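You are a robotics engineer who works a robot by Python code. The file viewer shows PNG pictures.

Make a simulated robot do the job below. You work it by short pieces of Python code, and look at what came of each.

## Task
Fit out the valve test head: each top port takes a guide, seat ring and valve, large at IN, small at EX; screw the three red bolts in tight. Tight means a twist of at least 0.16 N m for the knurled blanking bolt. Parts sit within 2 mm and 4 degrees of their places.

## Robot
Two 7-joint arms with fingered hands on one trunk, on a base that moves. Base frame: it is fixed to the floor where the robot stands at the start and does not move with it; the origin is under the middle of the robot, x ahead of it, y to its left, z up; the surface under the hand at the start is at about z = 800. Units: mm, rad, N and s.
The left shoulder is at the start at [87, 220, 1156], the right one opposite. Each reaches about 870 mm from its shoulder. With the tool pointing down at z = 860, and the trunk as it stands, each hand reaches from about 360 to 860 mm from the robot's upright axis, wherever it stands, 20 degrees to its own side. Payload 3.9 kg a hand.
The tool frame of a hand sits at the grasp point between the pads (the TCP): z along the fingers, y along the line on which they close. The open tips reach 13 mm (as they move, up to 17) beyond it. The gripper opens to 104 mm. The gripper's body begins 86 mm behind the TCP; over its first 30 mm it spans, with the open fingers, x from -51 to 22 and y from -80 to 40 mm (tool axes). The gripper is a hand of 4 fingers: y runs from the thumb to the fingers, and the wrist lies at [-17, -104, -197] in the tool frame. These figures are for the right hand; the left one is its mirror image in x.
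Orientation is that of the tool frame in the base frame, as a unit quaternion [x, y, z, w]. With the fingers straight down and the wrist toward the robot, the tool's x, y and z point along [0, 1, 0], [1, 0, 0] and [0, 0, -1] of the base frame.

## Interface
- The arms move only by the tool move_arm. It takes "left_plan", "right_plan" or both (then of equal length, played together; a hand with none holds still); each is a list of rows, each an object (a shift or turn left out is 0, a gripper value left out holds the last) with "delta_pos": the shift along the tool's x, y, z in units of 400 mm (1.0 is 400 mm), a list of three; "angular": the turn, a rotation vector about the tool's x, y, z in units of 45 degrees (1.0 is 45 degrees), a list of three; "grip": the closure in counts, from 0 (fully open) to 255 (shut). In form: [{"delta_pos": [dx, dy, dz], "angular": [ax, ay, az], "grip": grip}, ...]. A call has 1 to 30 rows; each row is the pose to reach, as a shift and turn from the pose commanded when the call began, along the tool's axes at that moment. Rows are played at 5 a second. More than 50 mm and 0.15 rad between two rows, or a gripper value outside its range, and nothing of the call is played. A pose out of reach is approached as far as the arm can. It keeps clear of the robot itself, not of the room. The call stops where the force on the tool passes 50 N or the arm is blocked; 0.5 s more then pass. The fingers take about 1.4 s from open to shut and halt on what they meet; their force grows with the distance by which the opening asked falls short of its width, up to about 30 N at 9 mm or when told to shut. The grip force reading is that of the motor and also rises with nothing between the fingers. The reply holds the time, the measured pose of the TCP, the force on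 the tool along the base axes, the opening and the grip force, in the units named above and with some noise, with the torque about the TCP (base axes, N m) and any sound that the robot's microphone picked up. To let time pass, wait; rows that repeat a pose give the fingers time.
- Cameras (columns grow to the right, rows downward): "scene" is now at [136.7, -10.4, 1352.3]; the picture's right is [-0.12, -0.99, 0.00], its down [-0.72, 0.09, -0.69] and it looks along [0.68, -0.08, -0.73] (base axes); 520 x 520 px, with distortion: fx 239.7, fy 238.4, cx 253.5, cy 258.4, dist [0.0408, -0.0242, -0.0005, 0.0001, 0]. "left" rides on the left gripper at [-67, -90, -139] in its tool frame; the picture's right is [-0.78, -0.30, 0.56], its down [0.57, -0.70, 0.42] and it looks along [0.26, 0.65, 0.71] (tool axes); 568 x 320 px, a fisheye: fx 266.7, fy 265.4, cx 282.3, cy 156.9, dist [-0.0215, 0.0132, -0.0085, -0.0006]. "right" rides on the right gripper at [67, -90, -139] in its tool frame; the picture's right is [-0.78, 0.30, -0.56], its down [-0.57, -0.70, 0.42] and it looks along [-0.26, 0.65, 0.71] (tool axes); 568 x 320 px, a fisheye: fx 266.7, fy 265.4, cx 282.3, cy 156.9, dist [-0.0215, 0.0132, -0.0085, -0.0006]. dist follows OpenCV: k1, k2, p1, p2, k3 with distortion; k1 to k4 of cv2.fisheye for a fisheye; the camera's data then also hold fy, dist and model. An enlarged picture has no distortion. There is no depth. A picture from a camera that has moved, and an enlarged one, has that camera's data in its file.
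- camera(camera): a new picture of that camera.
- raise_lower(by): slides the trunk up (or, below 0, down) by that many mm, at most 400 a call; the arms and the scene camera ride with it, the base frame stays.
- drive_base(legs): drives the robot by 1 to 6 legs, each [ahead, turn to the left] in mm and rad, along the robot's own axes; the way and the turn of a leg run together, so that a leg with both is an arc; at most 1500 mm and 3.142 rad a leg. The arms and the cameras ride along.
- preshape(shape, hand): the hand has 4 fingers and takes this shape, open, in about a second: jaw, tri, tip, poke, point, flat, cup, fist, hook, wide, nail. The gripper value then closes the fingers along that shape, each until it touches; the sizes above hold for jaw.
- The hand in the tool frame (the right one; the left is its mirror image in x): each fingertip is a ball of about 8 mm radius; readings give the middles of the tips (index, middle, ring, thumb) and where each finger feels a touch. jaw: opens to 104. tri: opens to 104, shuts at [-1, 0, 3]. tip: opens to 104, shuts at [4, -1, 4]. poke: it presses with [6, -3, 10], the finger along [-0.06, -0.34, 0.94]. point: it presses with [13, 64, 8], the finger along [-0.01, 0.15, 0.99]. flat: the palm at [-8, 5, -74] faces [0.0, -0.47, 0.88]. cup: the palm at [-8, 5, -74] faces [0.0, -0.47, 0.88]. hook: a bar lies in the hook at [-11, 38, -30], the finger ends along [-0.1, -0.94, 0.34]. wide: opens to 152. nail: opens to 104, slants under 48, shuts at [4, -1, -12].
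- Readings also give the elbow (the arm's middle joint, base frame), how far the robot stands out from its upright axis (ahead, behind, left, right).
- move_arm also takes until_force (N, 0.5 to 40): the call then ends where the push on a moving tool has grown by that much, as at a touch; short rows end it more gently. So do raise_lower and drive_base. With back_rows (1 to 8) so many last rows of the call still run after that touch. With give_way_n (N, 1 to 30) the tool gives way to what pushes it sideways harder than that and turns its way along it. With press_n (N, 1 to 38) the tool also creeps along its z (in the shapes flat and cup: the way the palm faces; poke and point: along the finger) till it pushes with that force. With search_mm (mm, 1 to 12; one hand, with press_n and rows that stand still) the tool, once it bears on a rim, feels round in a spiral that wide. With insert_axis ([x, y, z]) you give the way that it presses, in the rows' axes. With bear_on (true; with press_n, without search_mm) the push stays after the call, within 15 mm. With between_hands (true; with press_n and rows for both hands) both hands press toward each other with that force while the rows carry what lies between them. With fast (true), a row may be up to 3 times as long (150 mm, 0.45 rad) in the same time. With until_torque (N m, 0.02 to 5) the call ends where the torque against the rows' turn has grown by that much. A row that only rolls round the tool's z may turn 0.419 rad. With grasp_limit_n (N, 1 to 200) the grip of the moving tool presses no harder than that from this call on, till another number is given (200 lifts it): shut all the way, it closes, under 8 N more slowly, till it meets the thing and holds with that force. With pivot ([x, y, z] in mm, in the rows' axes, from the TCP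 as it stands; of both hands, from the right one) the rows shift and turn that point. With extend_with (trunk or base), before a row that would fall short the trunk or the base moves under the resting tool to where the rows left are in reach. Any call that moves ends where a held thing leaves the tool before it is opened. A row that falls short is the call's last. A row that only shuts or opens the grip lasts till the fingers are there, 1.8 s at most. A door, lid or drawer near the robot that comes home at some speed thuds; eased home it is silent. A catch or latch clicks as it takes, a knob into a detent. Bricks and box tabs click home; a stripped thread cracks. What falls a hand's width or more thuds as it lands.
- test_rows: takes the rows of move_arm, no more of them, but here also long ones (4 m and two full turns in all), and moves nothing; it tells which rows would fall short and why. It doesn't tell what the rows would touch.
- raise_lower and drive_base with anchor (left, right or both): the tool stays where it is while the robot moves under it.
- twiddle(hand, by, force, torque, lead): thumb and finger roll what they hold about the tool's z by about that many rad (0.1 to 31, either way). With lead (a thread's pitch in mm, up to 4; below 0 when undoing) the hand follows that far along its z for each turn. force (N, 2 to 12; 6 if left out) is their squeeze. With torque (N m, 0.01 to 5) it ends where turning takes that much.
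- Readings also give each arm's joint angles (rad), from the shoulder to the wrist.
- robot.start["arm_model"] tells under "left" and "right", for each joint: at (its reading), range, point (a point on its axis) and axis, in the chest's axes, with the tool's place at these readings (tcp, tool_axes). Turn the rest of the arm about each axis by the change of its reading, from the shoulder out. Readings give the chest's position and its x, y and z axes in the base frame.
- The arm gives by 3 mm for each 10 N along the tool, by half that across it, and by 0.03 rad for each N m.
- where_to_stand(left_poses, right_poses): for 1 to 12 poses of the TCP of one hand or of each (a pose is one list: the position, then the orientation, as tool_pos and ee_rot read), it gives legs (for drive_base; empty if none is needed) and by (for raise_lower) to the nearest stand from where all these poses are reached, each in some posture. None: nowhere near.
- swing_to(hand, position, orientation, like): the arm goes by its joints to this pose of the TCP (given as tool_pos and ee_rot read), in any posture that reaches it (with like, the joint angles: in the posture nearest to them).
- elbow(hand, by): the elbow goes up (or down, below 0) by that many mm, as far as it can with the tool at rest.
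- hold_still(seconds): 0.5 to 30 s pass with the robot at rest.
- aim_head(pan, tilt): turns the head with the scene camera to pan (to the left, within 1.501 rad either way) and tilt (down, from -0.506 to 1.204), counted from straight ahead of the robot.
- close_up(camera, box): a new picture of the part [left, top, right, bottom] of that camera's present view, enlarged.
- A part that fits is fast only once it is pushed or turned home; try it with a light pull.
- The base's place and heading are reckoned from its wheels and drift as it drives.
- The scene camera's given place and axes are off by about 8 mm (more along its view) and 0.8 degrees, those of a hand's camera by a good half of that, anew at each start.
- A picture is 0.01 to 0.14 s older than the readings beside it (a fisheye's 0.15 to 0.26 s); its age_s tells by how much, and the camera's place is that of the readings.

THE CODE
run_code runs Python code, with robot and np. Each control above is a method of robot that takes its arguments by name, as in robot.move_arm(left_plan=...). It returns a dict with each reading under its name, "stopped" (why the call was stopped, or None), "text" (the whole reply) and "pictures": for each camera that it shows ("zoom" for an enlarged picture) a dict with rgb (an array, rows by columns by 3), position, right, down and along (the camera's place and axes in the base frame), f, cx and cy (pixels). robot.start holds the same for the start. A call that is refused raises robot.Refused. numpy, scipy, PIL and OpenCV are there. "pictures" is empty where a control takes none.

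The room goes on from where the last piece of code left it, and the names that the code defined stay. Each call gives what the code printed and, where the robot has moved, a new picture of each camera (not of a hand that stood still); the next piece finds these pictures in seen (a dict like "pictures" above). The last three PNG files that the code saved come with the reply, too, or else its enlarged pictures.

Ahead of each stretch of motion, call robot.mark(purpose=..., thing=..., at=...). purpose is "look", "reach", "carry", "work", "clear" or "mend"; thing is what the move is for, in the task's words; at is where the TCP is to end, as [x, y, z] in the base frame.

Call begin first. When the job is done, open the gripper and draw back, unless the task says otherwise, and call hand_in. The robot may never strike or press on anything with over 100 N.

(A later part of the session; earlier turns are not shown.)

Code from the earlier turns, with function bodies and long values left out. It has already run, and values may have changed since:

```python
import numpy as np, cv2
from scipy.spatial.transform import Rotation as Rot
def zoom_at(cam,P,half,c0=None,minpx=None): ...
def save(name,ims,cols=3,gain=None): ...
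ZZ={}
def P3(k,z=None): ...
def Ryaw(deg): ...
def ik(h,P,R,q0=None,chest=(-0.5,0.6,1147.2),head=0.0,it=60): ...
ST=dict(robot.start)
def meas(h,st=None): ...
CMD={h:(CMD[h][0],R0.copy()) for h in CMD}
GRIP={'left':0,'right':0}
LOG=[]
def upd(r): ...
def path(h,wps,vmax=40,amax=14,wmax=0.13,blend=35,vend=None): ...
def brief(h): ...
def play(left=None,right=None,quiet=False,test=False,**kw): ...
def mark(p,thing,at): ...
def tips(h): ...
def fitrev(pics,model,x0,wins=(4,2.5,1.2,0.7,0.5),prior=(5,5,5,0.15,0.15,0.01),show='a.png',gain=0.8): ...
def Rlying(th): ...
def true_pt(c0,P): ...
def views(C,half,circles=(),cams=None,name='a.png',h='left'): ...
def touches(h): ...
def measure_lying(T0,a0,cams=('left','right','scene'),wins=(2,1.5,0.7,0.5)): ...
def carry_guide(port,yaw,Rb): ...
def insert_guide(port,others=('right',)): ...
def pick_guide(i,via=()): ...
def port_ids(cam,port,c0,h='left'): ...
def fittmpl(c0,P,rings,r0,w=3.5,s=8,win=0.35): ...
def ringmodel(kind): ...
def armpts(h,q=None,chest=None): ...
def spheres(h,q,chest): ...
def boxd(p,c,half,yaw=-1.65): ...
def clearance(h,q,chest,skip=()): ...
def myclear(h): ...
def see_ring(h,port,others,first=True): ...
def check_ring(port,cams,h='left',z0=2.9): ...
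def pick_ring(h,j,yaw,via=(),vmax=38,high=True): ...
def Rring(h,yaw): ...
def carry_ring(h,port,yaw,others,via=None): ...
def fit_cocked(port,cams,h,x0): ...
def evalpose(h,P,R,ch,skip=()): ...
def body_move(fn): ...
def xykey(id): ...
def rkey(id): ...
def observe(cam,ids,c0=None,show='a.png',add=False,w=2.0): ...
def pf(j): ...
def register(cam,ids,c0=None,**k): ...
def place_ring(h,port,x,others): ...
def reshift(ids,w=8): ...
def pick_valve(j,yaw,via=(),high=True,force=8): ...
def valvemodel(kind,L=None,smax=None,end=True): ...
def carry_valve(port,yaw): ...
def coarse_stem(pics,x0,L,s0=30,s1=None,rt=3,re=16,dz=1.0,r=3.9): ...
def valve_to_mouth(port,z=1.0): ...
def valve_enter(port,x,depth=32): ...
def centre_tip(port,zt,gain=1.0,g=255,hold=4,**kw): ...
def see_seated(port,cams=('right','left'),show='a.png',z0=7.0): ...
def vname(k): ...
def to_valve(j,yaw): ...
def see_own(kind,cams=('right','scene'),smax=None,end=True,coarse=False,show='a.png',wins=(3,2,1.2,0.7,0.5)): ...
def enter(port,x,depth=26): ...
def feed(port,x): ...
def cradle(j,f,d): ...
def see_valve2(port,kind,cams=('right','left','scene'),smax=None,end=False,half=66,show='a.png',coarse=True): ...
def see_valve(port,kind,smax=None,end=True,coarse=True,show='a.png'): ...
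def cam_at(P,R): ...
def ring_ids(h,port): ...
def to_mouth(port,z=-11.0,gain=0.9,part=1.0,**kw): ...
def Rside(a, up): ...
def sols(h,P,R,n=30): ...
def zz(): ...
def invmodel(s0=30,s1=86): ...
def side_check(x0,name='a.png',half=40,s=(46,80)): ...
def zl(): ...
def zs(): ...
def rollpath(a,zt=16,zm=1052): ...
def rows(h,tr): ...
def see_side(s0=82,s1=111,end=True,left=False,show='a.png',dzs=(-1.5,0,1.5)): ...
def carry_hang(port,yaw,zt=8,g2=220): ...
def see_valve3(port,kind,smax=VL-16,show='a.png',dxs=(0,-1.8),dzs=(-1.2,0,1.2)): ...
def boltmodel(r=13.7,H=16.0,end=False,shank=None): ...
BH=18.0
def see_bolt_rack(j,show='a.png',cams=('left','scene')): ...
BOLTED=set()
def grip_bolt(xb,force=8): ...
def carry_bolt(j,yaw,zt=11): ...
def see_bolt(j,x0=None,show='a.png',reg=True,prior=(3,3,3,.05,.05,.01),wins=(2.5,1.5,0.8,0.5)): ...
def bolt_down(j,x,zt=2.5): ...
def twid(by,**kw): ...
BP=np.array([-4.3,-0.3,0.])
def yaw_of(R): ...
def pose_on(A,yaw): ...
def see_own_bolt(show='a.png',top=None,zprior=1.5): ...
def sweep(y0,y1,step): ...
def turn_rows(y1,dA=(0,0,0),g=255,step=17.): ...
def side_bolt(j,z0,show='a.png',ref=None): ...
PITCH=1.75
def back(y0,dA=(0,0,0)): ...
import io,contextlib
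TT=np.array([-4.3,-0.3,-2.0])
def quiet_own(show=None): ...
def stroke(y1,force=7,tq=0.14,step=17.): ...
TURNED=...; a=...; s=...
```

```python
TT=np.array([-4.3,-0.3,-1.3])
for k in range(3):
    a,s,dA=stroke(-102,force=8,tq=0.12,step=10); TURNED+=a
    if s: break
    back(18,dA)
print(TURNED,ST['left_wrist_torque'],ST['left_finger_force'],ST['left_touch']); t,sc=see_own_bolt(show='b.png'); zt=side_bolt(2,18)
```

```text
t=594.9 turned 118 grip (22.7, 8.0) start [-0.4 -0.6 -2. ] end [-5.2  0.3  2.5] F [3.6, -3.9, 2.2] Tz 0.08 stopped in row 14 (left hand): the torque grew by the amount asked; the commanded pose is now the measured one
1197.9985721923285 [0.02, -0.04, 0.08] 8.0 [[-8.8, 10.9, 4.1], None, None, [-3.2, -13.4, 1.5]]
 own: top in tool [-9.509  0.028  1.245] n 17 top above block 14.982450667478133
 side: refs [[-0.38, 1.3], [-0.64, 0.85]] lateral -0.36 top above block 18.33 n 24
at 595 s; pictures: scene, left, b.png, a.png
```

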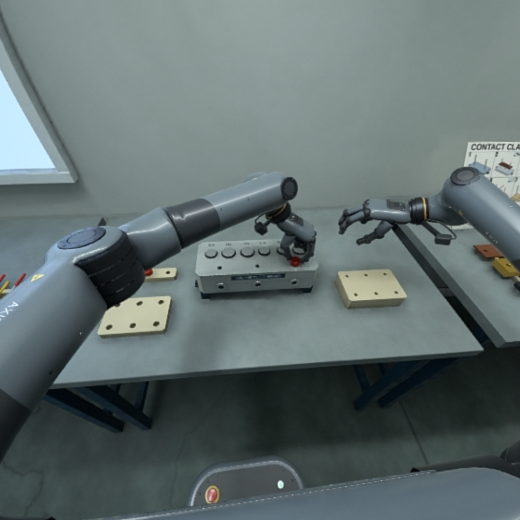

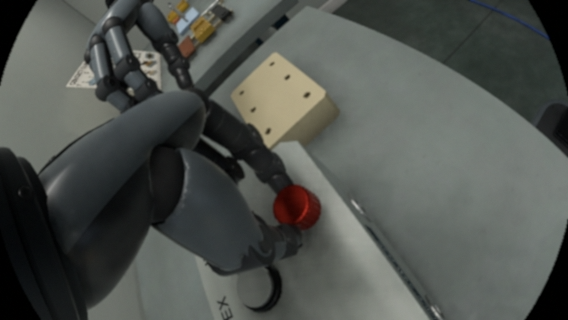

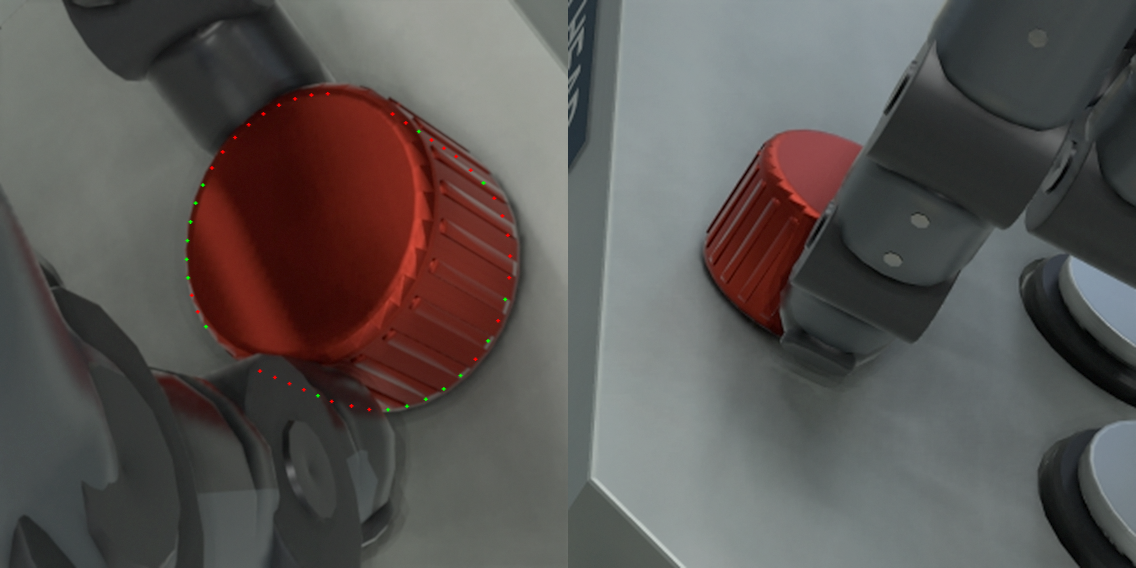

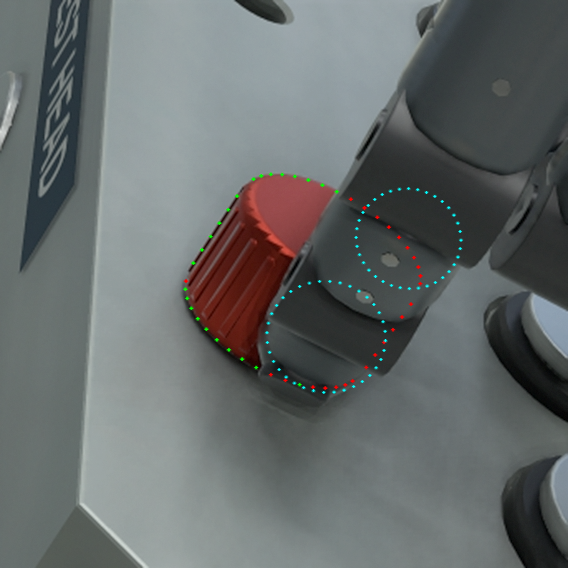

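```python
P,R=CMD['left']; Hp=P3(('hole',2),ZZ['port']); A=P+R@BP; print('pivot now - hole',A-Hp, ST['left_joint angles'])
for r_ in LOG[-12:]:
    Pm,Rm=meas('left',r_); print(r_['clock'],round(yaw_of(Rm)),(Pm+Rm@BP-Hp).round(1),r_['left_finger_gap'],r_['left_ft_force'],r_['left_wrist_torque'])
```

```text
pivot now - hole [ 5.881 -3.12  16.291] [1.408, 0.19, -1.169, 0.995, 1.805, -1.075, -0.82]
565.9 18 [ 0.6  0.7 16.3] 38.6 [1.1, -1.6, -0.1] [-0.06, 0.01, 0.02]
567.4 18 [ 0.4  0.5 15.8] 25.0 [0.2, 0.0, -0.3] [0.02, -0.02, 0.02]
570.2 -102 [ 0.4 -0.6 15.7] 22.8 [1.8, -1.7, -0.8] [-0.07, -0.01, 0.03]
574.1 18 [-1.1  0.9 16.1] 35.7 [0.6, 0.4, 0.7] [0.02, -0.03, 0.0]
575.6 18 [-0.6  0.9 15.8] 23.4 [1.1, -0.9, 0.9] [0.02, -0.04, -0.01]
577.9 -102 [-0.2 -0.5 17.6] 24.4 [-1.8, 0.5, 0.7] [0.03, -0.02, 0.06]
581.1 18 [-0.2 -1.1 17.9] 39.0 [0.6, 0.5, -0.2] [-0.01, -0.04, 0.0]
582.8 18 [-0.3 -1.2 17.8] 23.2 [-1.1, 0.6, 0.2] [-0.03, -0.01, 0.02]
585.0 -102 [-0.2 -0.8 16.9] 22.8 [-1.4, -0.3, 1.9] [0.01, 0.01, 0.05]
588.1 18 [ 1.4  1.6 14.9] 36.3 [-0.3, 0.3, 0.3] [-0.02, 0.01, -0.02]
589.6 18 [ 1.8  1.3 14.8] 22.7 [-0.6, -0.8, -0.1] [0.03, -0.01, 0.03]
594.9 -100 [ 5.9 -3.1 16.3] 21.6 [3.6, -3.9, 2.2] [0.02, -0.04, 0.08]
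at 595 s; pictures: none, as the robot has not moved
```

```python
dA=Hp+[1.0,-0.5,16.6]-A
P,R=CMD['left']; tr=turn_rows(5,dA,g=162,step=19)
play(left=[(P,R,162)]+tr+[tr[-1]]*2); Pm,Rm=meas('left'); print((Pm+Rm@BP-Hp).round(1),ST['left_joint angles'])
t,sc=see_own_bolt(show='b.png'); zt=side_bolt(2,18)
```

```text
Traceback (most recent call last):
  File "code205", line 4, in <module>
    play(left=[(P,R,162)]+tr+[tr[-1]]*2); Pm,Rm=meas('left'); print((Pm+Rm@BP-Hp).round(1),ST['left_joint angles'])
    ~~~~^^^^^^^^^^^^^^^^^^^^^^^^^^^^^^^^
  File "code20", line 52, in play
    r=upd(robot.move_arm(**{h+'_plan':rows(h,t) for h,t in part.items()},**kw))
          ~~~~~~~~~~~~~~^^^^^^^^^^^^^^^^^^^^^^^^^^^^^^^^^^^^^^^^^^^^^^^^^^^^^^
Refused: row 3 steps farther than a row can; nothing moved
at 595 s; pictures: scene
```

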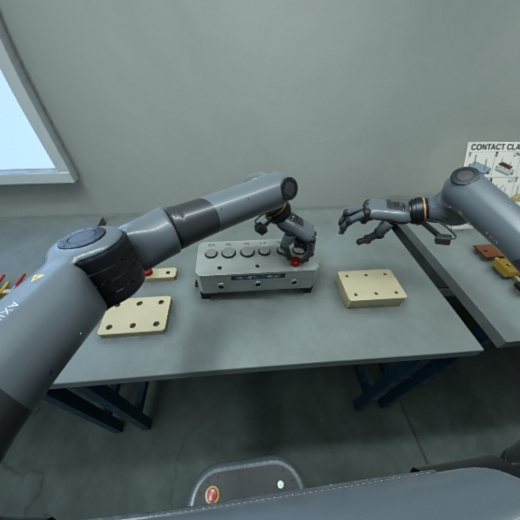

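```python
P,R=CMD['left']; y0=yaw_of(R); print('tilt',np.degrees(Rot.from_matrix(R@Ryaw(y0).T).as_rotvec()),P,y0)
def back_to(A1,y1,g=162,hold=0,step=19):
    P,R=CMD['left']; y0=yaw_of(R); A=P+R@BP; R1=Ryaw(y0); A0=A+(A1-A)*0.6
    pre=[(P,R,g)]
    if Rot.from_matrix(R@R1.T).magnitude()>0.002: pre.append((A0-R1@BP,R1,g))
    else: A0=A
    tr=[(A0+(A1-A0)*s-Ryaw(y0+(y1-y0)*s)@BP,Ryaw(y0+(y1-y0)*s),g) for s in sweep(y0,y1,step)]
    play(left=pre+tr+[tr[-1]]*hold,quiet=True); assert not ST['stopped']
back_to(Hp+[1.0,-0.5,16.6],5,hold=2); brief('left')
Pm,Rm=meas('left'); print((Pm+Rm@BP-Hp).round(1),ST['left_joint angles'])
t,sc=see_own_bolt(show='b.png'); zt=side_bolt(2,18)
```

```text
tilt [-0.515 -0.646  0.003] [ 592.  -184.   936.5] -99.75827981511333
[left t=599.0] pos [ 580.5 -173.7  936.6] err [-2.356  2.346 -0.153] rot [ 0.23  0.42 -0.22] F [0.0, -0.3, 0.7] T [-0.03, 0.0, 0.02] gap 36.6 gf 0.0 stop: None
[-1.4  1.8 16.4] [1.41, 0.187, -1.431, 1.419, 0.761, -1.45, 1.689]
 own: top in tool [-4.752  1.248 -1.534] n 35 top above block 17.951121211399936
 side: refs [[0.51, 0.77]] lateral -0.15 top above block 19.05 n 41
at 599 s; pictures: scene, left, b.png, a.png
```

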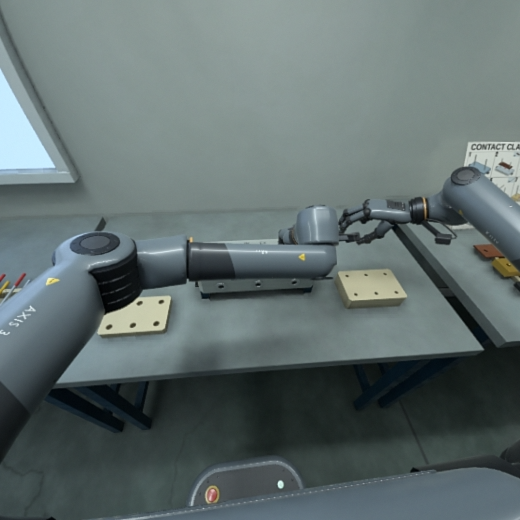

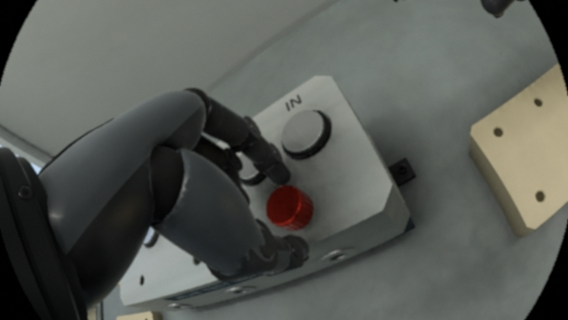

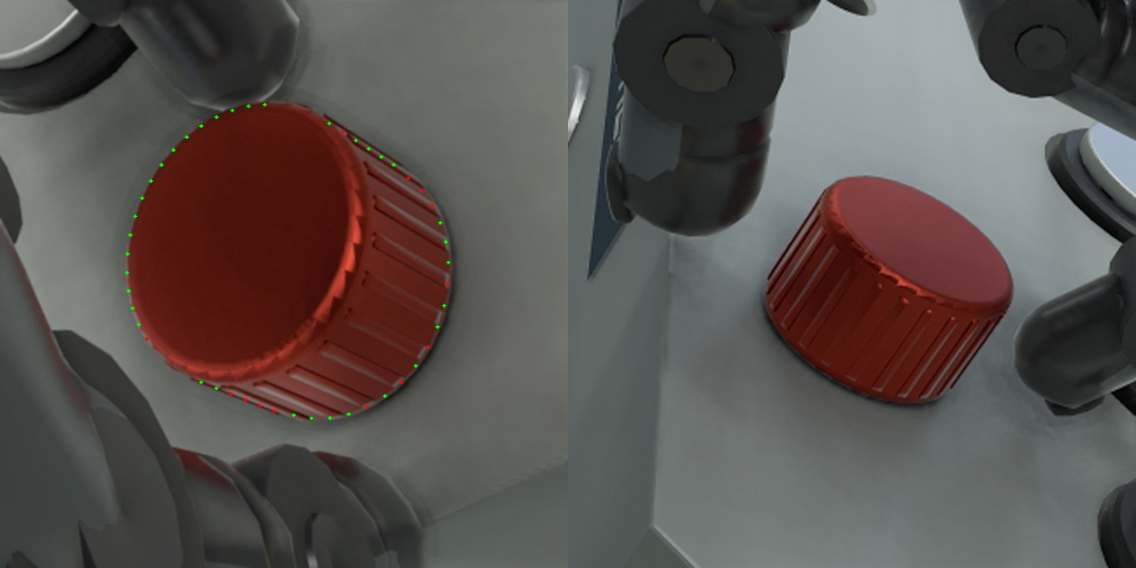

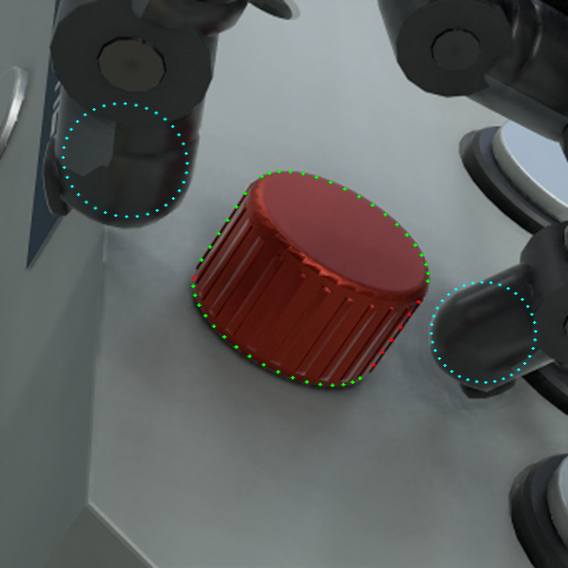

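```python
def axis_torque(j,r=None):
    r=r or ST; Pm,_=meas('left',r); a=P3(('hole',j))-Pm; F=np.array(r.get('left_mean force') if r.get('left_mean force') is not None else r['left_ft_force']); F=np.array(r['left_ft_force'])
    return r['left_wrist_torque'][2]-(a[0]*F[1]-a[1]*F[0])/1000
def tighten(j,dy=80,force=13,tq=0.22,step=4.0):
    P,R=CMD['left']; y0=yaw_of(R)
    play(left=[(P,R,255)]*3,grasp_limit_n=force,quiet=True); print(' grip',ST['left_finger_gap'],ST['left_finger_force'],'F',ST['left_ft_force'],'T',ST['left_wrist_torque'],ST['left_touch'])
    A=P+R@BP; tr=[(A+[0,0,-PITCH*d/360*0.5]-Ryaw(y0-d)@BP,Ryaw(y0-d),255) for d in np.arange(step,dy+0.1,step)]
    r=play(left=tr,until_torque=tq,quiet=True); Pm,Rm=meas('left')
    print(f" turned {y0-yaw_of(Rm):.1f} F",ST['left_ft_force'],'T',ST['left_wrist_torque'],'axis torque',round(axis_torque(j),3),'pivot',(Pm+Rm@BP-P3(('hole',j),ZZ['port'])).round(1),ST['left_touch'],r['stopped'])
    return r
r=tighten(2); print(r['text'][:120]); print([l for l in r['text'].split('\n') if 'sound' in l.lower() or 'torque' in l.lower()])
t,sc=see_own_bolt(show='b.png')
```

```text
grip 22.4 12.9 F [0.7, 0.6, -0.8] T [0.03, -0.02, 0.02] [[-8.6, 14.3, 4.5], None, None, [-2.3, -12.1, 1.8]]
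 turned 79.1 F [8.3, -0.4, -1.2] T [0.02, -0.05, 0.13] axis torque 0.1 pivot [10.7  2.1 16.1] [[-9.6, 12.2, 3.2], None, None, [-4.5, -9.7, 1.5]] stopped in row 20 (left hand): the torque grew by the amount asked; the commanded pose is now the measured one
clock: 609.2
left_tool_pos: [596.8, -176.9, 936.3]
left_ee_rot: [0.99, 0.138, 0.004, -0.002]
left_ft_force: [8.3, -0.4, 
['left_wrist_torque: [0.02, -0.05, 0.13]', 'right_wrist_torque: [0.0, 0.01, -0.03]', 'stopped in row 20 (left hand): the torque grew by the amount asked; the commanded pose is now the measured one']
 own: top in tool [-4.933  0.346 -5.405] n 8 top above block 21.509216782296335
at 609 s; pictures: scene, left, b.png
```

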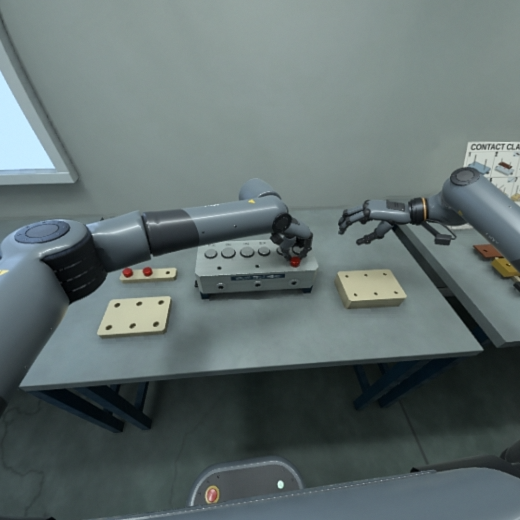

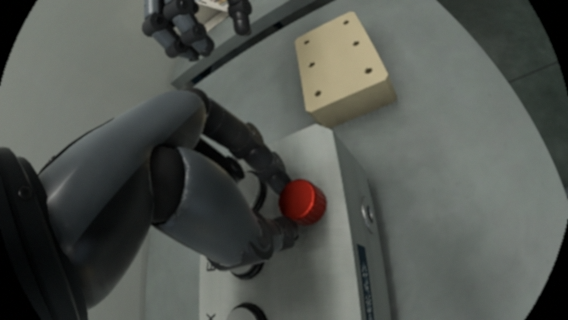

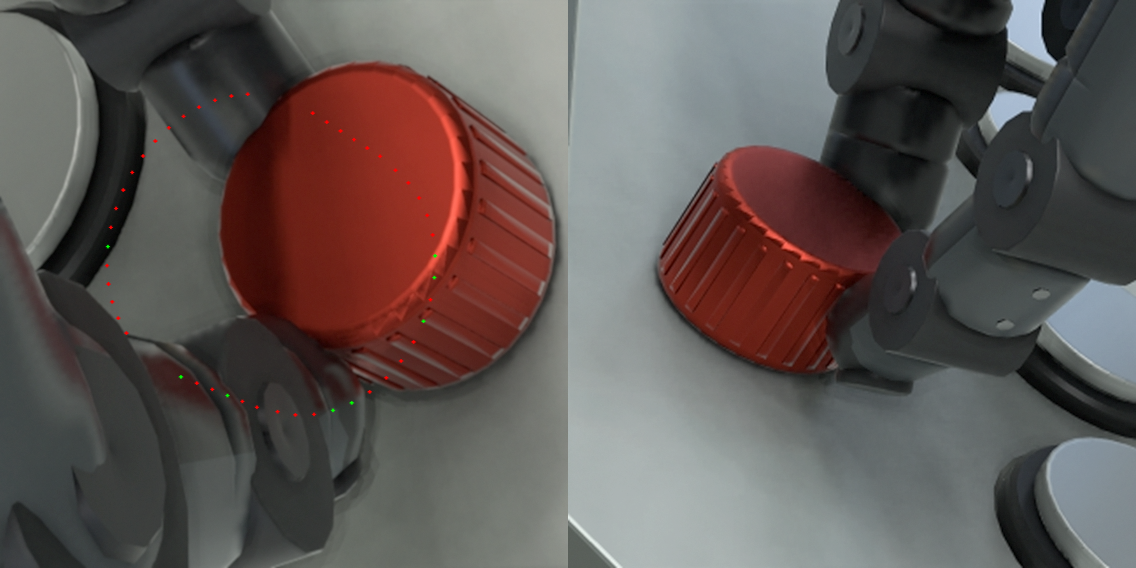

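```python
back_to(Hp+[1.8,-1.6,16.4],-5,hold=2); brief('left')
Pm,Rm=meas('left'); print((Pm+Rm@BP-Hp).round(1),ST['left_joint angles'])
t,sc=see_own_bolt(show='b.png'); zt=side_bolt(2,18)
```

```text
Traceback (most recent call last):
  File "code208", line 2, in <module>
    back_to(Hp+[1.8,-1.6,16.4],-5,hold=2); brief('left')
    ~~~~~~~^^^^^^^^^^^^^^^^^^^^^^^^^^^^^^
  File "code206", line 9, in back_to
    play(left=pre+tr+[tr[-1]]*hold,quiet=True); assert not ST['stopped']
    ~~~~^^^^^^^^^^^^^^^^^^^^^^^^^^^^^^^^^^^^^^
  File "code20", line 52, in play
    r=upd(robot.move_arm(**{h+'_plan':rows(h,t) for h,t in part.items()},**kw))
          ~~~~~~~~~~~~~~^^^^^^^^^^^^^^^^^^^^^^^^^^^^^^^^^^^^^^^^^^^^^^^^^^^^^^
Refused: row 6 steps farther than a row can; nothing moved
at 609 s; pictures: scene
```

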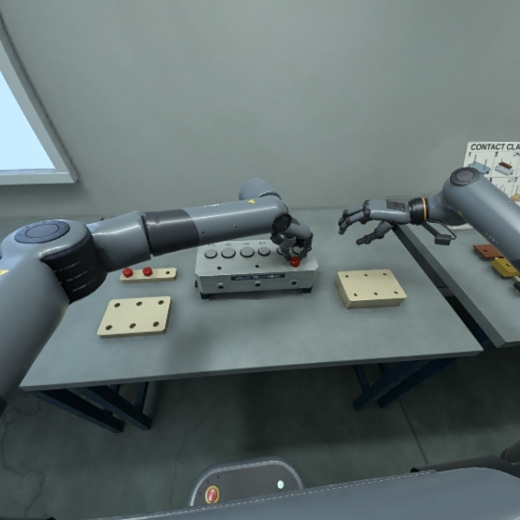

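```python
def back_to(A1,y1,g=162,hold=0,step=19):
    P,R=CMD['left']; y0=yaw_of(R); A=P+R@BP; pre=[(P,R,g)]
    if Rot.from_matrix(R@Ryaw(y0).T).magnitude()>0.002 or np.linalg.norm(A1-A)>2.5:
        y0+=6*np.sign(y1-y0); pre.append((A1-Ryaw(y0)@BP,Ryaw(y0),g)); A=A1
    tr=[(A+(A1-A)*s-Ryaw(y0+(y1-y0)*s)@BP,Ryaw(y0+(y1-y0)*s),g) for s in sweep(y0,y1,step)]
    play(left=pre+tr+[tr[-1]]*hold,quiet=True); assert not ST['stopped']
back_to(Hp+[1.8,-1.6,16.4],-5,hold=2); brief('left')
Pm,Rm=meas('left'); print((Pm+Rm@BP-Hp).round(1),ST['left_joint angles'])
t,sc=see_own_bolt(show='b.png'); zt=side_bolt(2,18)
```

```text
[left t=612.3] pos [ 581.2 -175.   938.2] err [-3.206  2.198  1.647] rot [-0.49  0.02 -0.27] F [-0.1, -0.9, 0.1] T [0.02, -0.01, 0.02] gap 39.1 gf 0.1 stop: None
[-1.4  0.6 18.1] [1.407, 0.251, -1.445, 1.484, 0.754, -1.33, 1.567]
 own: top in tool [-5.385  0.701  0.203] n 41 top above block 17.88963433450897
 side: refs [[0.21, 0.51], [-0.08, 0.61]] lateral 0.22 top above block 19.15 n 41
at 612 s; pictures: scene, left, b.png, a.png
```

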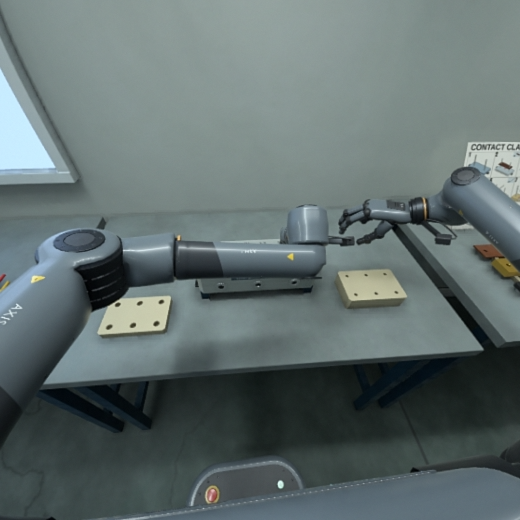

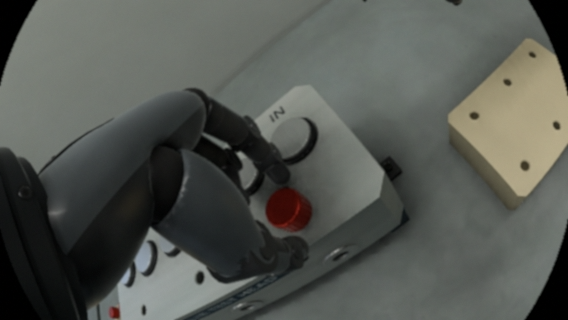

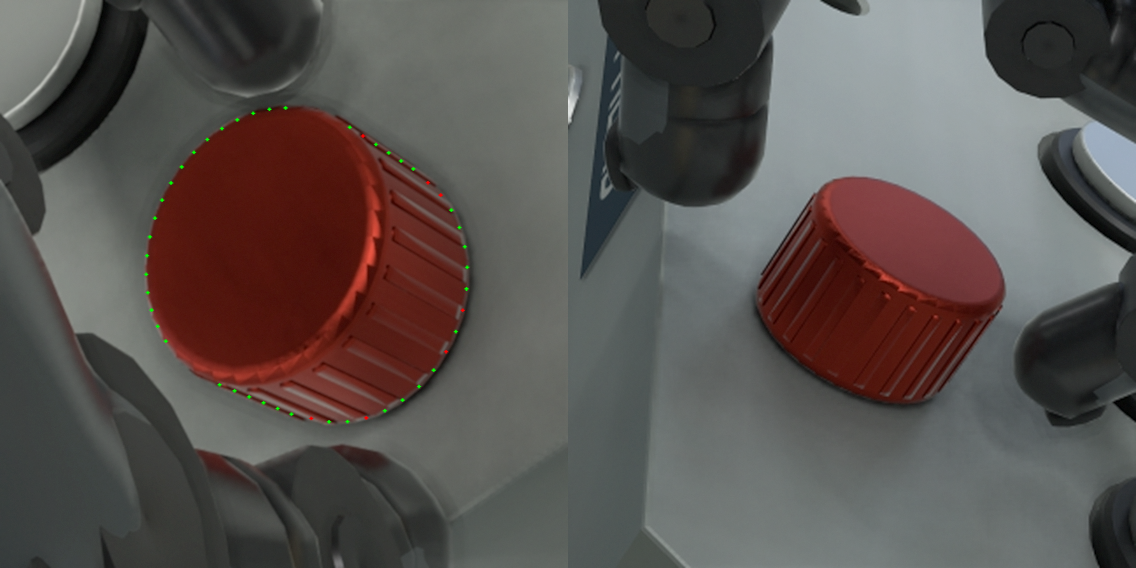

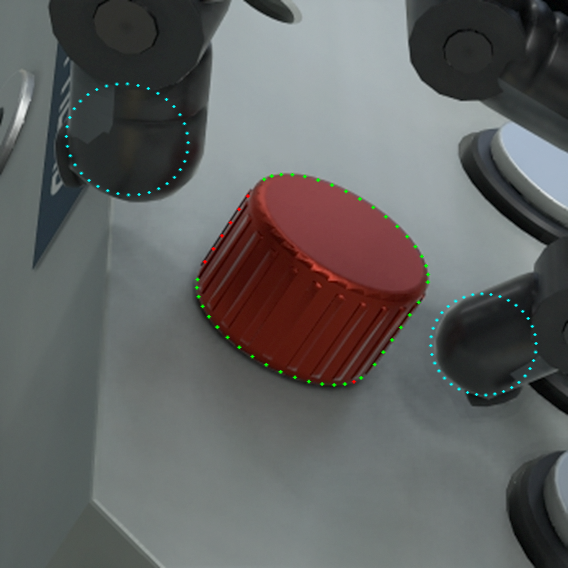

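```python
def tighten_steps(j,dA=(0,0,0),force=16,target=0.22,step=4.0,nmax=10,close=True):
    P,R=CMD['left']; y0=yaw_of(R); A=P+R@BP+np.array(dA); Hp=P3(('hole',j),ZZ['port'])
    if close:
        play(left=[(A-R@BP,R,GRIP['left'])]*(1 if np.any(dA) else 0)+[(A-R@BP,R,255)]*3,grasp_limit_n=force,quiet=True)
        print(' grip',ST['left_finger_gap'],ST['left_finger_force'],'F',ST['left_ft_force'],'T',ST['left_wrist_torque'],[v for v in ST['left_touch'] if v])
    out=[]; ims=[zl2()]
    for k in range(1,nmax+1):
        Rk=Ryaw(y0-step*k); play(left=[(A-Rk@BP,Rk,255)]*2,quiet=True); Pm,Rm=meas('left'); tq=axis_torque(j); out.append(tq); ims.append(zl2())
        print(f" {ST['clock']} turned {y0-yaw_of(Rm):.1f} F",ST['left_ft_force'],'Tz',ST['left_wrist_torque'][2],'axis',round(tq,3),'pivot',(Pm+Rm@BP-Hp).round(1),'gap',ST['left_finger_gap'],ST['left_finger_force'],ST['stopped'],[l for l in ST['text'].split('\n') if 'sound' in l.lower()])
        if ST['stopped'] or tq>target+0.06 or (len(out)>1 and np.mean(out[-2:])>=target): break
    save('a.png',[cv2.resize(i,(380,380)) for i in ims],4,gain=0.7); return out
def zl2(): return robot.close_up(camera='left',box=[258,178,322,242])['pictures']['zoom']['rgb']
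out=tighten_steps(2,dA=CMD['left'][1]@np.array([-0.7,0.5,1.6]),nmax=7)
```

```text
grip 21.3 7.6 F [0.5, -1.1, 0.0] T [0.05, -0.02, 0.03] [[-6.7, 13.8, 3.6], [-0.8, -11.5, 3.0]]
 615.1 turned 4.3 F [2.5, -1.4, 0.0] Tz 0.09 axis 0.084 pivot [-1.9 -1.4 17.8] gap 22.6 15.7 None []
 615.8 turned 8.1 F [0.9, 1.9, 0.2] Tz 0.19 axis 0.187 pivot [-1.  -0.8 15.8] gap 23.2 15.3 None []
 616.3 turned 11.8 F [0.3, 2.3, 0.7] Tz 0.2 axis 0.2 pivot [-1.  -1.1 15.9] gap 22.9 15.8 None []
 617.1 turned 16.2 F [-0.6, -2.0, -0.8] Tz 0.12 axis 0.122 pivot [-2.2 -2.3 16.4] gap 22.9 16.1 None []
 617.7 turned 20.2 F [-0.4, -4.2, -1.0] Tz 0.17 axis 0.172 pivot [-2.4 -2.2 16.5] gap 22.9 16.3 None []
 618.3 turned 24.2 F [-1.7, -3.9, 0.0] Tz 0.21 axis 0.213 pivot [-2.6 -2.6 16.6] gap 22.7 16.5 None []
 618.8 turned 27.9 F [-4.3, -3.8, 0.3] Tz 0.09 axis 0.094 pivot [-5.2 -4.9 15.9] gap 21.6 16.3 None []
at 619 s; pictures: scene, left, a.png
```

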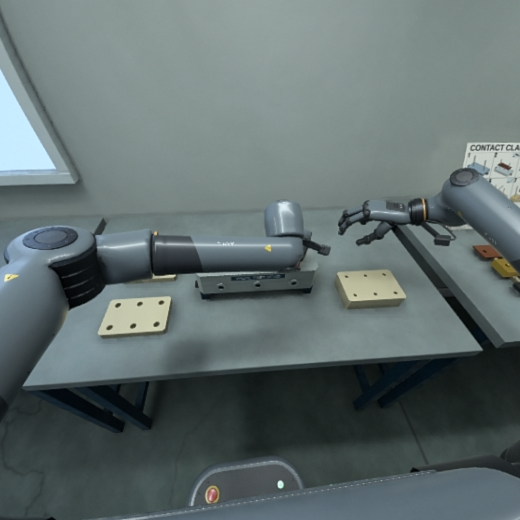

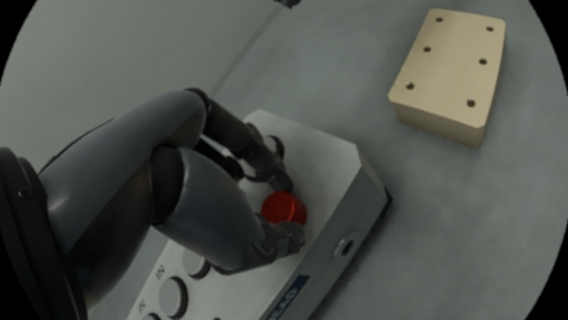

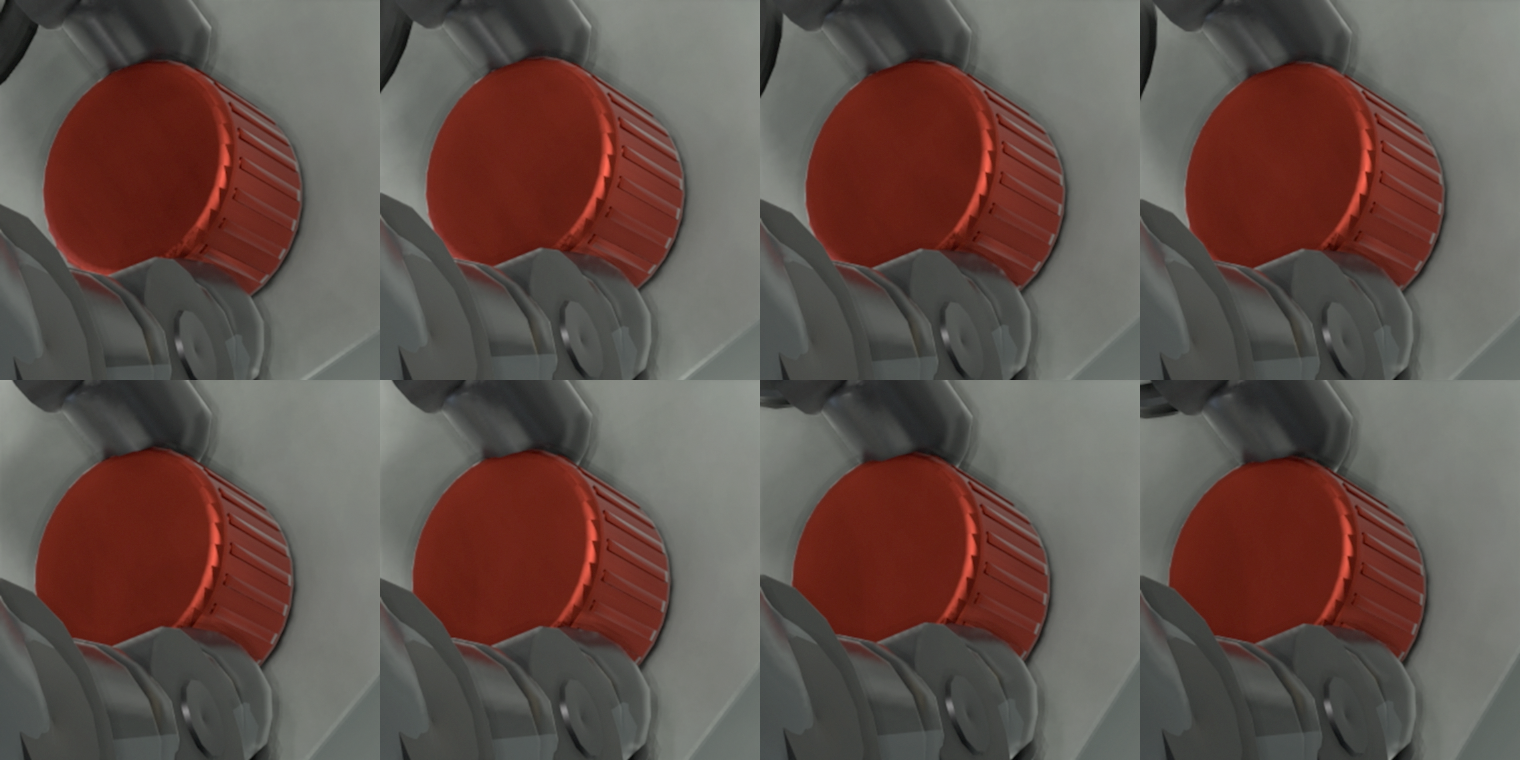

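```python
P,R=CMD['left']; A=P+R@BP; y0=yaw_of(R); print(A-Hp,y0)
mark('mend','red bolt',Hp+[0,0,16])
R1=Ryaw(y0+14)
tr=[(P,R,160),(P+[0,0,6],R,160),(P+[0,0,18],Ryaw(y0+5),150),(P+[0,0,31],Ryaw(y0+11),140),(P+[0,0,38],R1,130)]
play(left=tr,quiet=True)
upd(robot.preshape(shape='tri',hand='left')); GRIP['left']=0
BP=np.array([1.25,0.9,0.]); R2=Ryaw(0); A1=np.r_[A[:2]+[0.5,0.5],Hp[2]+14.8]
P,R=CMD['left']
tr=[(P,R,150)]+path('left',[(A1+[0,0,22]-R2@BP,R2,160),(A1-R2@BP,R2,163)],vmax=10,amax=6,blend=6)
tr=[(a,b,max(g,150)) for a,b,g in tr]
play(left=tr+[tr[-1]]*2,until_force=6); Pm,Rm=meas('left'); print((Pm+Rm@BP-Hp).round(1),ST['left_fingertips'])
def see_own_bolt(show='a.png',top=None,zprior=1.5):
    P,R=meas('left'); x0=np.r_[P+R@(BP+[0,0,-2.] if top is None else top),0,0,0]
    p=zoom_at('left',x0[:3]+[0,0,-9],26)
    M=boltmodel(13.5,BH); M[0]['span']=70
    best=None
    for dz in (-1.5,1.0):
        x,sd,stats,ims=fitrev([p],M,x0+[0,0,dz,0,0,0],wins=(3.5,2,1.0,0.5),prior=(5,5,zprior*3,.002,.002,.01),show=None); sc=int(stats[0].split('/')[0])
        if best is None or sc>best[0]: best=(sc,x,ims)
    sc,x,ims=best; t=R.T@(x[:3]-P)
    if show: save(show,ims+[(255*(zoom_at('right',x0[:3]+[0,0,-12],34)['rgb']/255.)**0.8).astype('u1')])
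    print(' own: top in tool',t,'n',sc,'top above block',x[2]-ZZ['port']); return t,sc
t,sc=see_own_bolt(show='b.png')
```

```text
[ 2.237 -2.341 14.8  ] -33.0
[left t=626.5] pos [ 579.8 -180.4  936.1] err [-3.969  2.547  1.147] rot [-0.24 -0.08 -0.32] F [0.5, 0.1, -0.8] T [-0.03, -0.01, 0.01] gap 39.3 gf 0.2 stop: None
[-1.2  0.7 15.9] [[-9.4, 25.4, 3.8], [11.0, 27.4, 3.2], [30.0, -7.6, -54.5], [0.1, -26.5, 2.4]]
 own: top in tool [ 1.125  3.148 -0.502] n 38 top above block 16.44879935540598
at 627 s; pictures: scene, left, b.png
```

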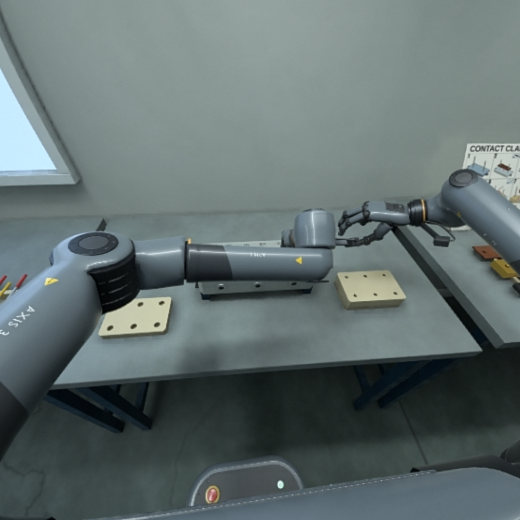

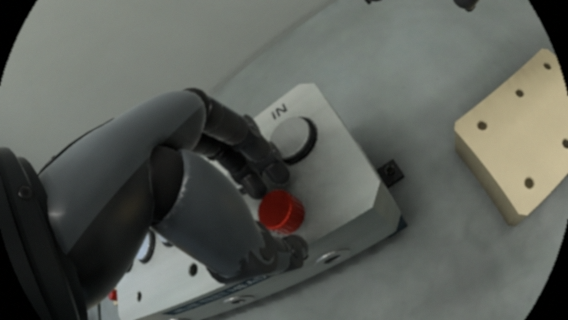

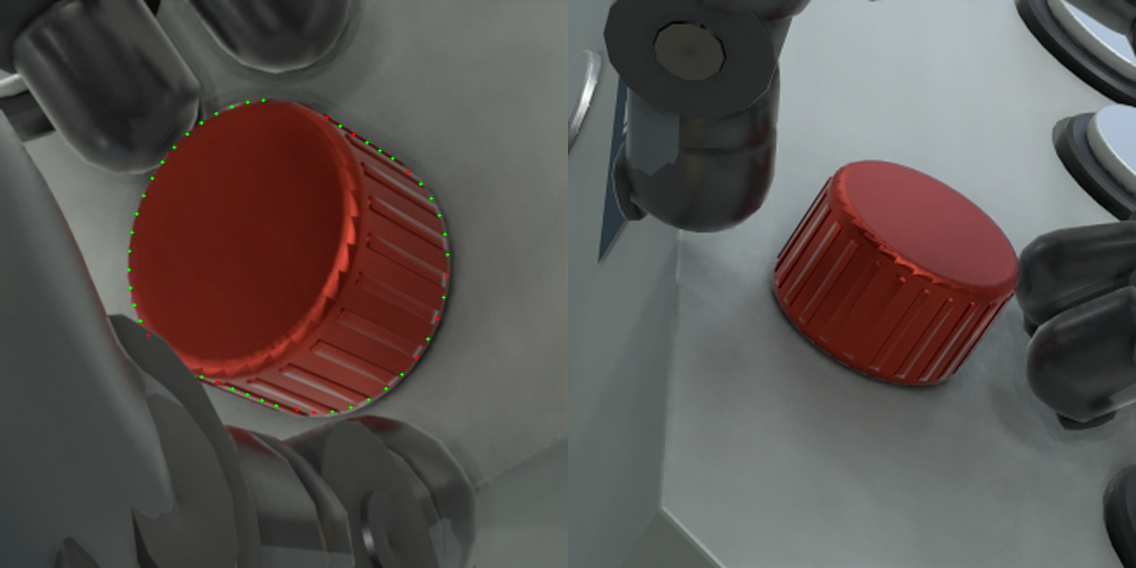

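```python
mark('work','red bolt',Hp+[0,0,16])
def tighten_steps(j,dA=(0,0,0),force=18,target=0.25,step=5.0,nmax=8,close=True):
    P,R=CMD['left']; y0=yaw_of(R); A=P+R@BP+np.array(dA); Hp=P3(('hole',j),ZZ['port'])
    if close:
        play(left=[(A-R@BP,R,GRIP['left'])]*(1 if np.any(dA) else 0)+[(A-R@BP,R,255)]*5,grasp_limit_n=force,quiet=True)
        print(' grip',ST['left_finger_gap'],ST['left_finger_force'],'F',ST['left_ft_force'],'T',ST['left_wrist_torque'],[v for v in ST['left_touch'] if v])
    out=[]; ims=[zl2()]
    for k in range(1,nmax+1):
        Rk=Ryaw(y0-step*k); play(left=[(A-Rk@BP,Rk,255)],quiet=True); Pm,Rm=meas('left'); tq=axis_torque(j); out.append(tq); ims.append(zl2())
        print(f" {ST['clock']} turned {y0-yaw_of(Rm):.1f} F",ST['left_ft_force'],'Tz',ST['left_wrist_torque'][2],'axis',round(tq,3),'pivot',(Pm+Rm@BP-Hp).round(1),'gap',ST['left_finger_gap'],ST['left_finger_force'],ST['stopped'],[l for l in ST['text'].split('\n') if 'sound' in l.lower()])
        if ST['stopped'] or tq>target+0.05 or (len(out)>1 and np.mean(out[-2:])>=target): break
    save('a.png',[cv2.resize(i,(380,380)) for i in ims],4,gain=0.7); return out
def zl2(): return robot.close_up(camera='left',box=[250,182,314,246])['pictures']['zoom']['rgb']
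out=tighten_steps(2,dA=CMD['left'][1]@np.array([-0.3,1.1,0.3]),nmax=7)
```

```text
grip 21.0 18.4 F [-0.2, -0.7, -0.1] T [-0.04, 0.02, -0.01] [[-6.1, 12.3, 3.1], [9.0, 13.3, 3.3], [-0.1, -11.6, 2.0]]
 630.2 turned 5.1 F [1.3, -1.3, -0.9] Tz 0.07 axis 0.073 pivot [-0.3  0.  16.3] gap 20.2 17.8 None []
 630.8 turned 10.1 F [1.3, -0.5, -3.4] Tz 0.15 axis 0.153 pivot [-1.2  0.  15.9] gap 20.4 17.7 None []
 631.4 turned 15.0 F [1.0, 1.9, -3.4] Tz 0.26 axis 0.257 pivot [-1.3 -0.7 17.1] gap 20.4 18.2 None []
 632.0 turned 20.0 F [1.3, 2.3, -2.9] Tz 0.29 axis 0.287 pivot [-1.3 -1.1 17.1] gap 20.4 18.1 None []
at 632 s; pictures: scene, left, a.png
```

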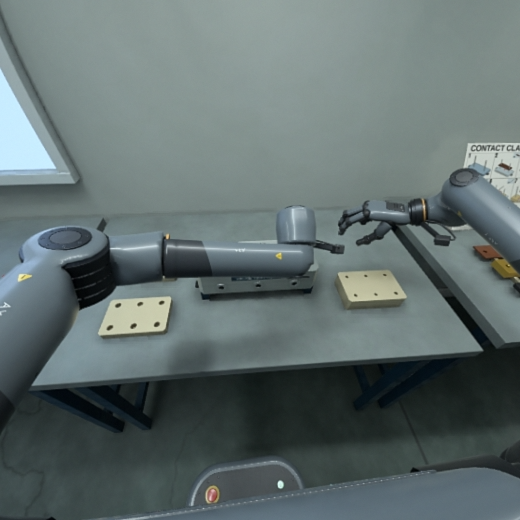

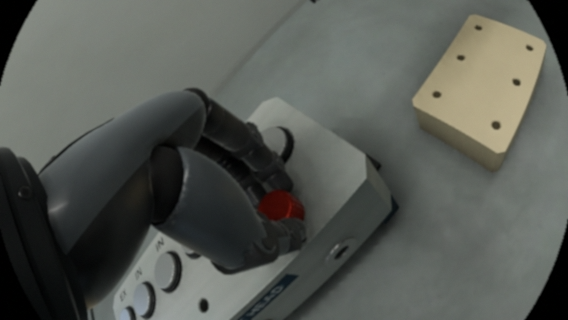

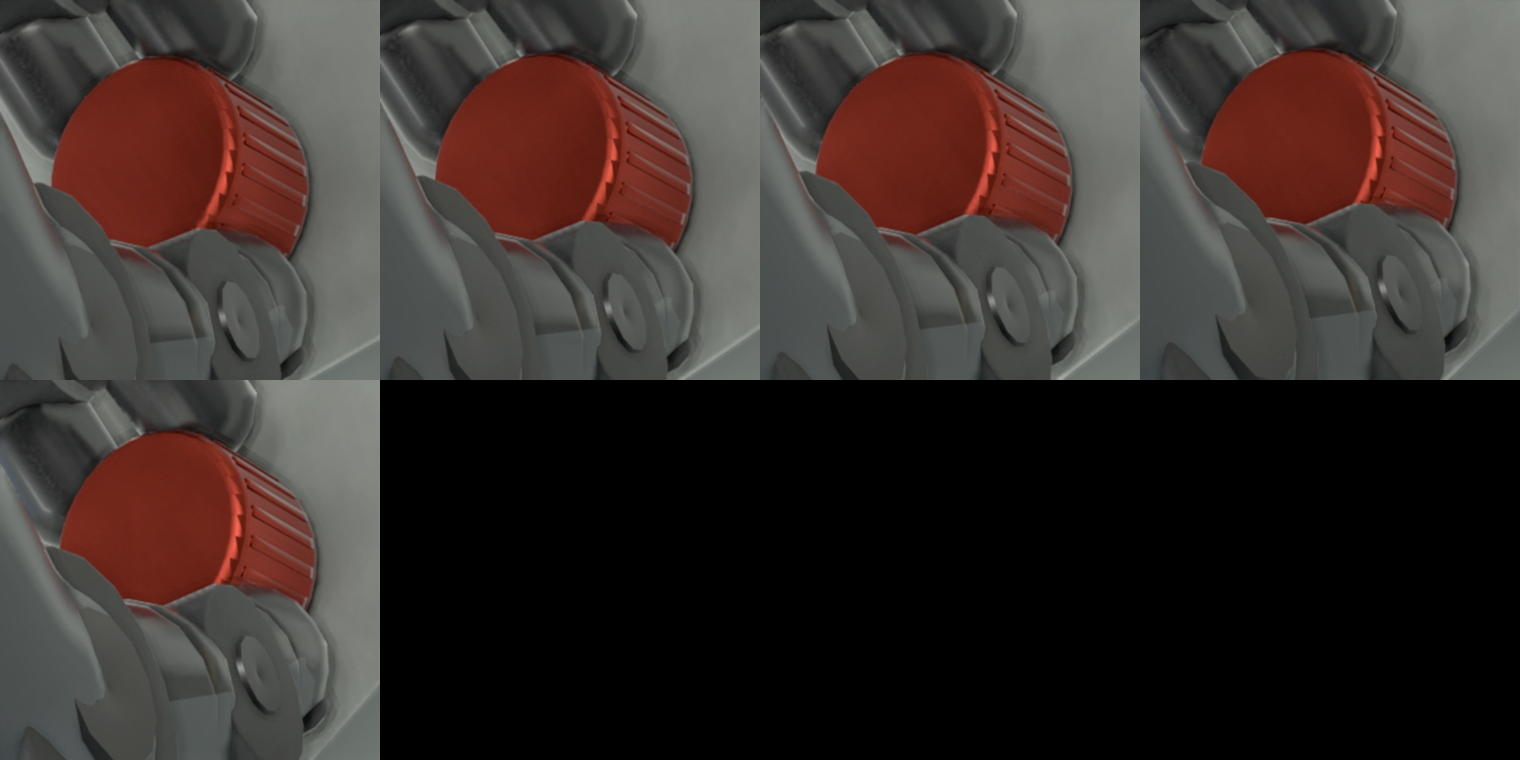

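```python
BOLTED.add(2); BC=np.array([1.25,0.9,-3.2])
def to_bolt(j,yaw=-15):
    h='left'; P,R=CMD[h]; Bp=P3(('bolt',j))+[0.4,0.5,0]; RB=Ryaw(yaw); tgt=Bp-RB@BC; e=np.array([-2.3,0.5,2.2])
    mark('clear','red bolt',P+[0,0,50]); play(left=[(P,R,160)],grasp_limit_n=8,quiet=True)
    mark('reach','red bolt',tgt)
    tr=path(h,[(P+[0,0,56],R,155),(np.r_[tgt[:2]-e[:2]-[6,30],975],RB,148),(tgt+[0,0,27]-e,RB,148)],vmax=42,amax=11,blend=40)
    q=np.array(ST['left_joint angles']); ch=np.array(ST['chest position']); cl=[]
    for w in tr: q,e_=ik(h,w[0],w[1],q,chest=ch); cl.append(clearance(h,q,ch,skip=('hand',)))
    print(len(tr),min(cl),q.round(2)); assert min(cl)[0]>15
    t=play(left=tr,test=True); assert 'every row is in reach' in t,t
    play(left=tr+[tr[-1]]*3); assert not ST['stopped']; print(ST['left_joint angles'],myclear(h),ST['left_fingertips'])
    return see_bolt_rack(j)
xb=to_bolt(1)
```

```text
19 (95, 'j7', 'head') [ 1.04  1.15 -1.4   1.59  1.   -0.59  0.72]
[left t=638.2] pos [677.4 262.1 861.1] err [-2.234  0.308  2.4  ] rot [ 0.11  0.23 -0.21] F [0.3, -0.2, 0.7] T [-0.01, 0.0, 0.03] gap 43.2 gf 0.1 stop: None
[1.047, 1.171, -1.4, 1.614, 1.026, -0.602, 0.703] (48, 'hand', 'rack') [[-9.1, 29.1, 4.2], [10.7, 28.9, 3.7], [29.4, -6.6, -54.6], [0.7, -30.0, 2.2]]
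bolt [678.491 264.394 837.113] d [0.364 1.628 0.013] ['30/48'] in tool [ 2.498  0.46  23.987]
at 638 s; pictures: scene, left, a.png
```

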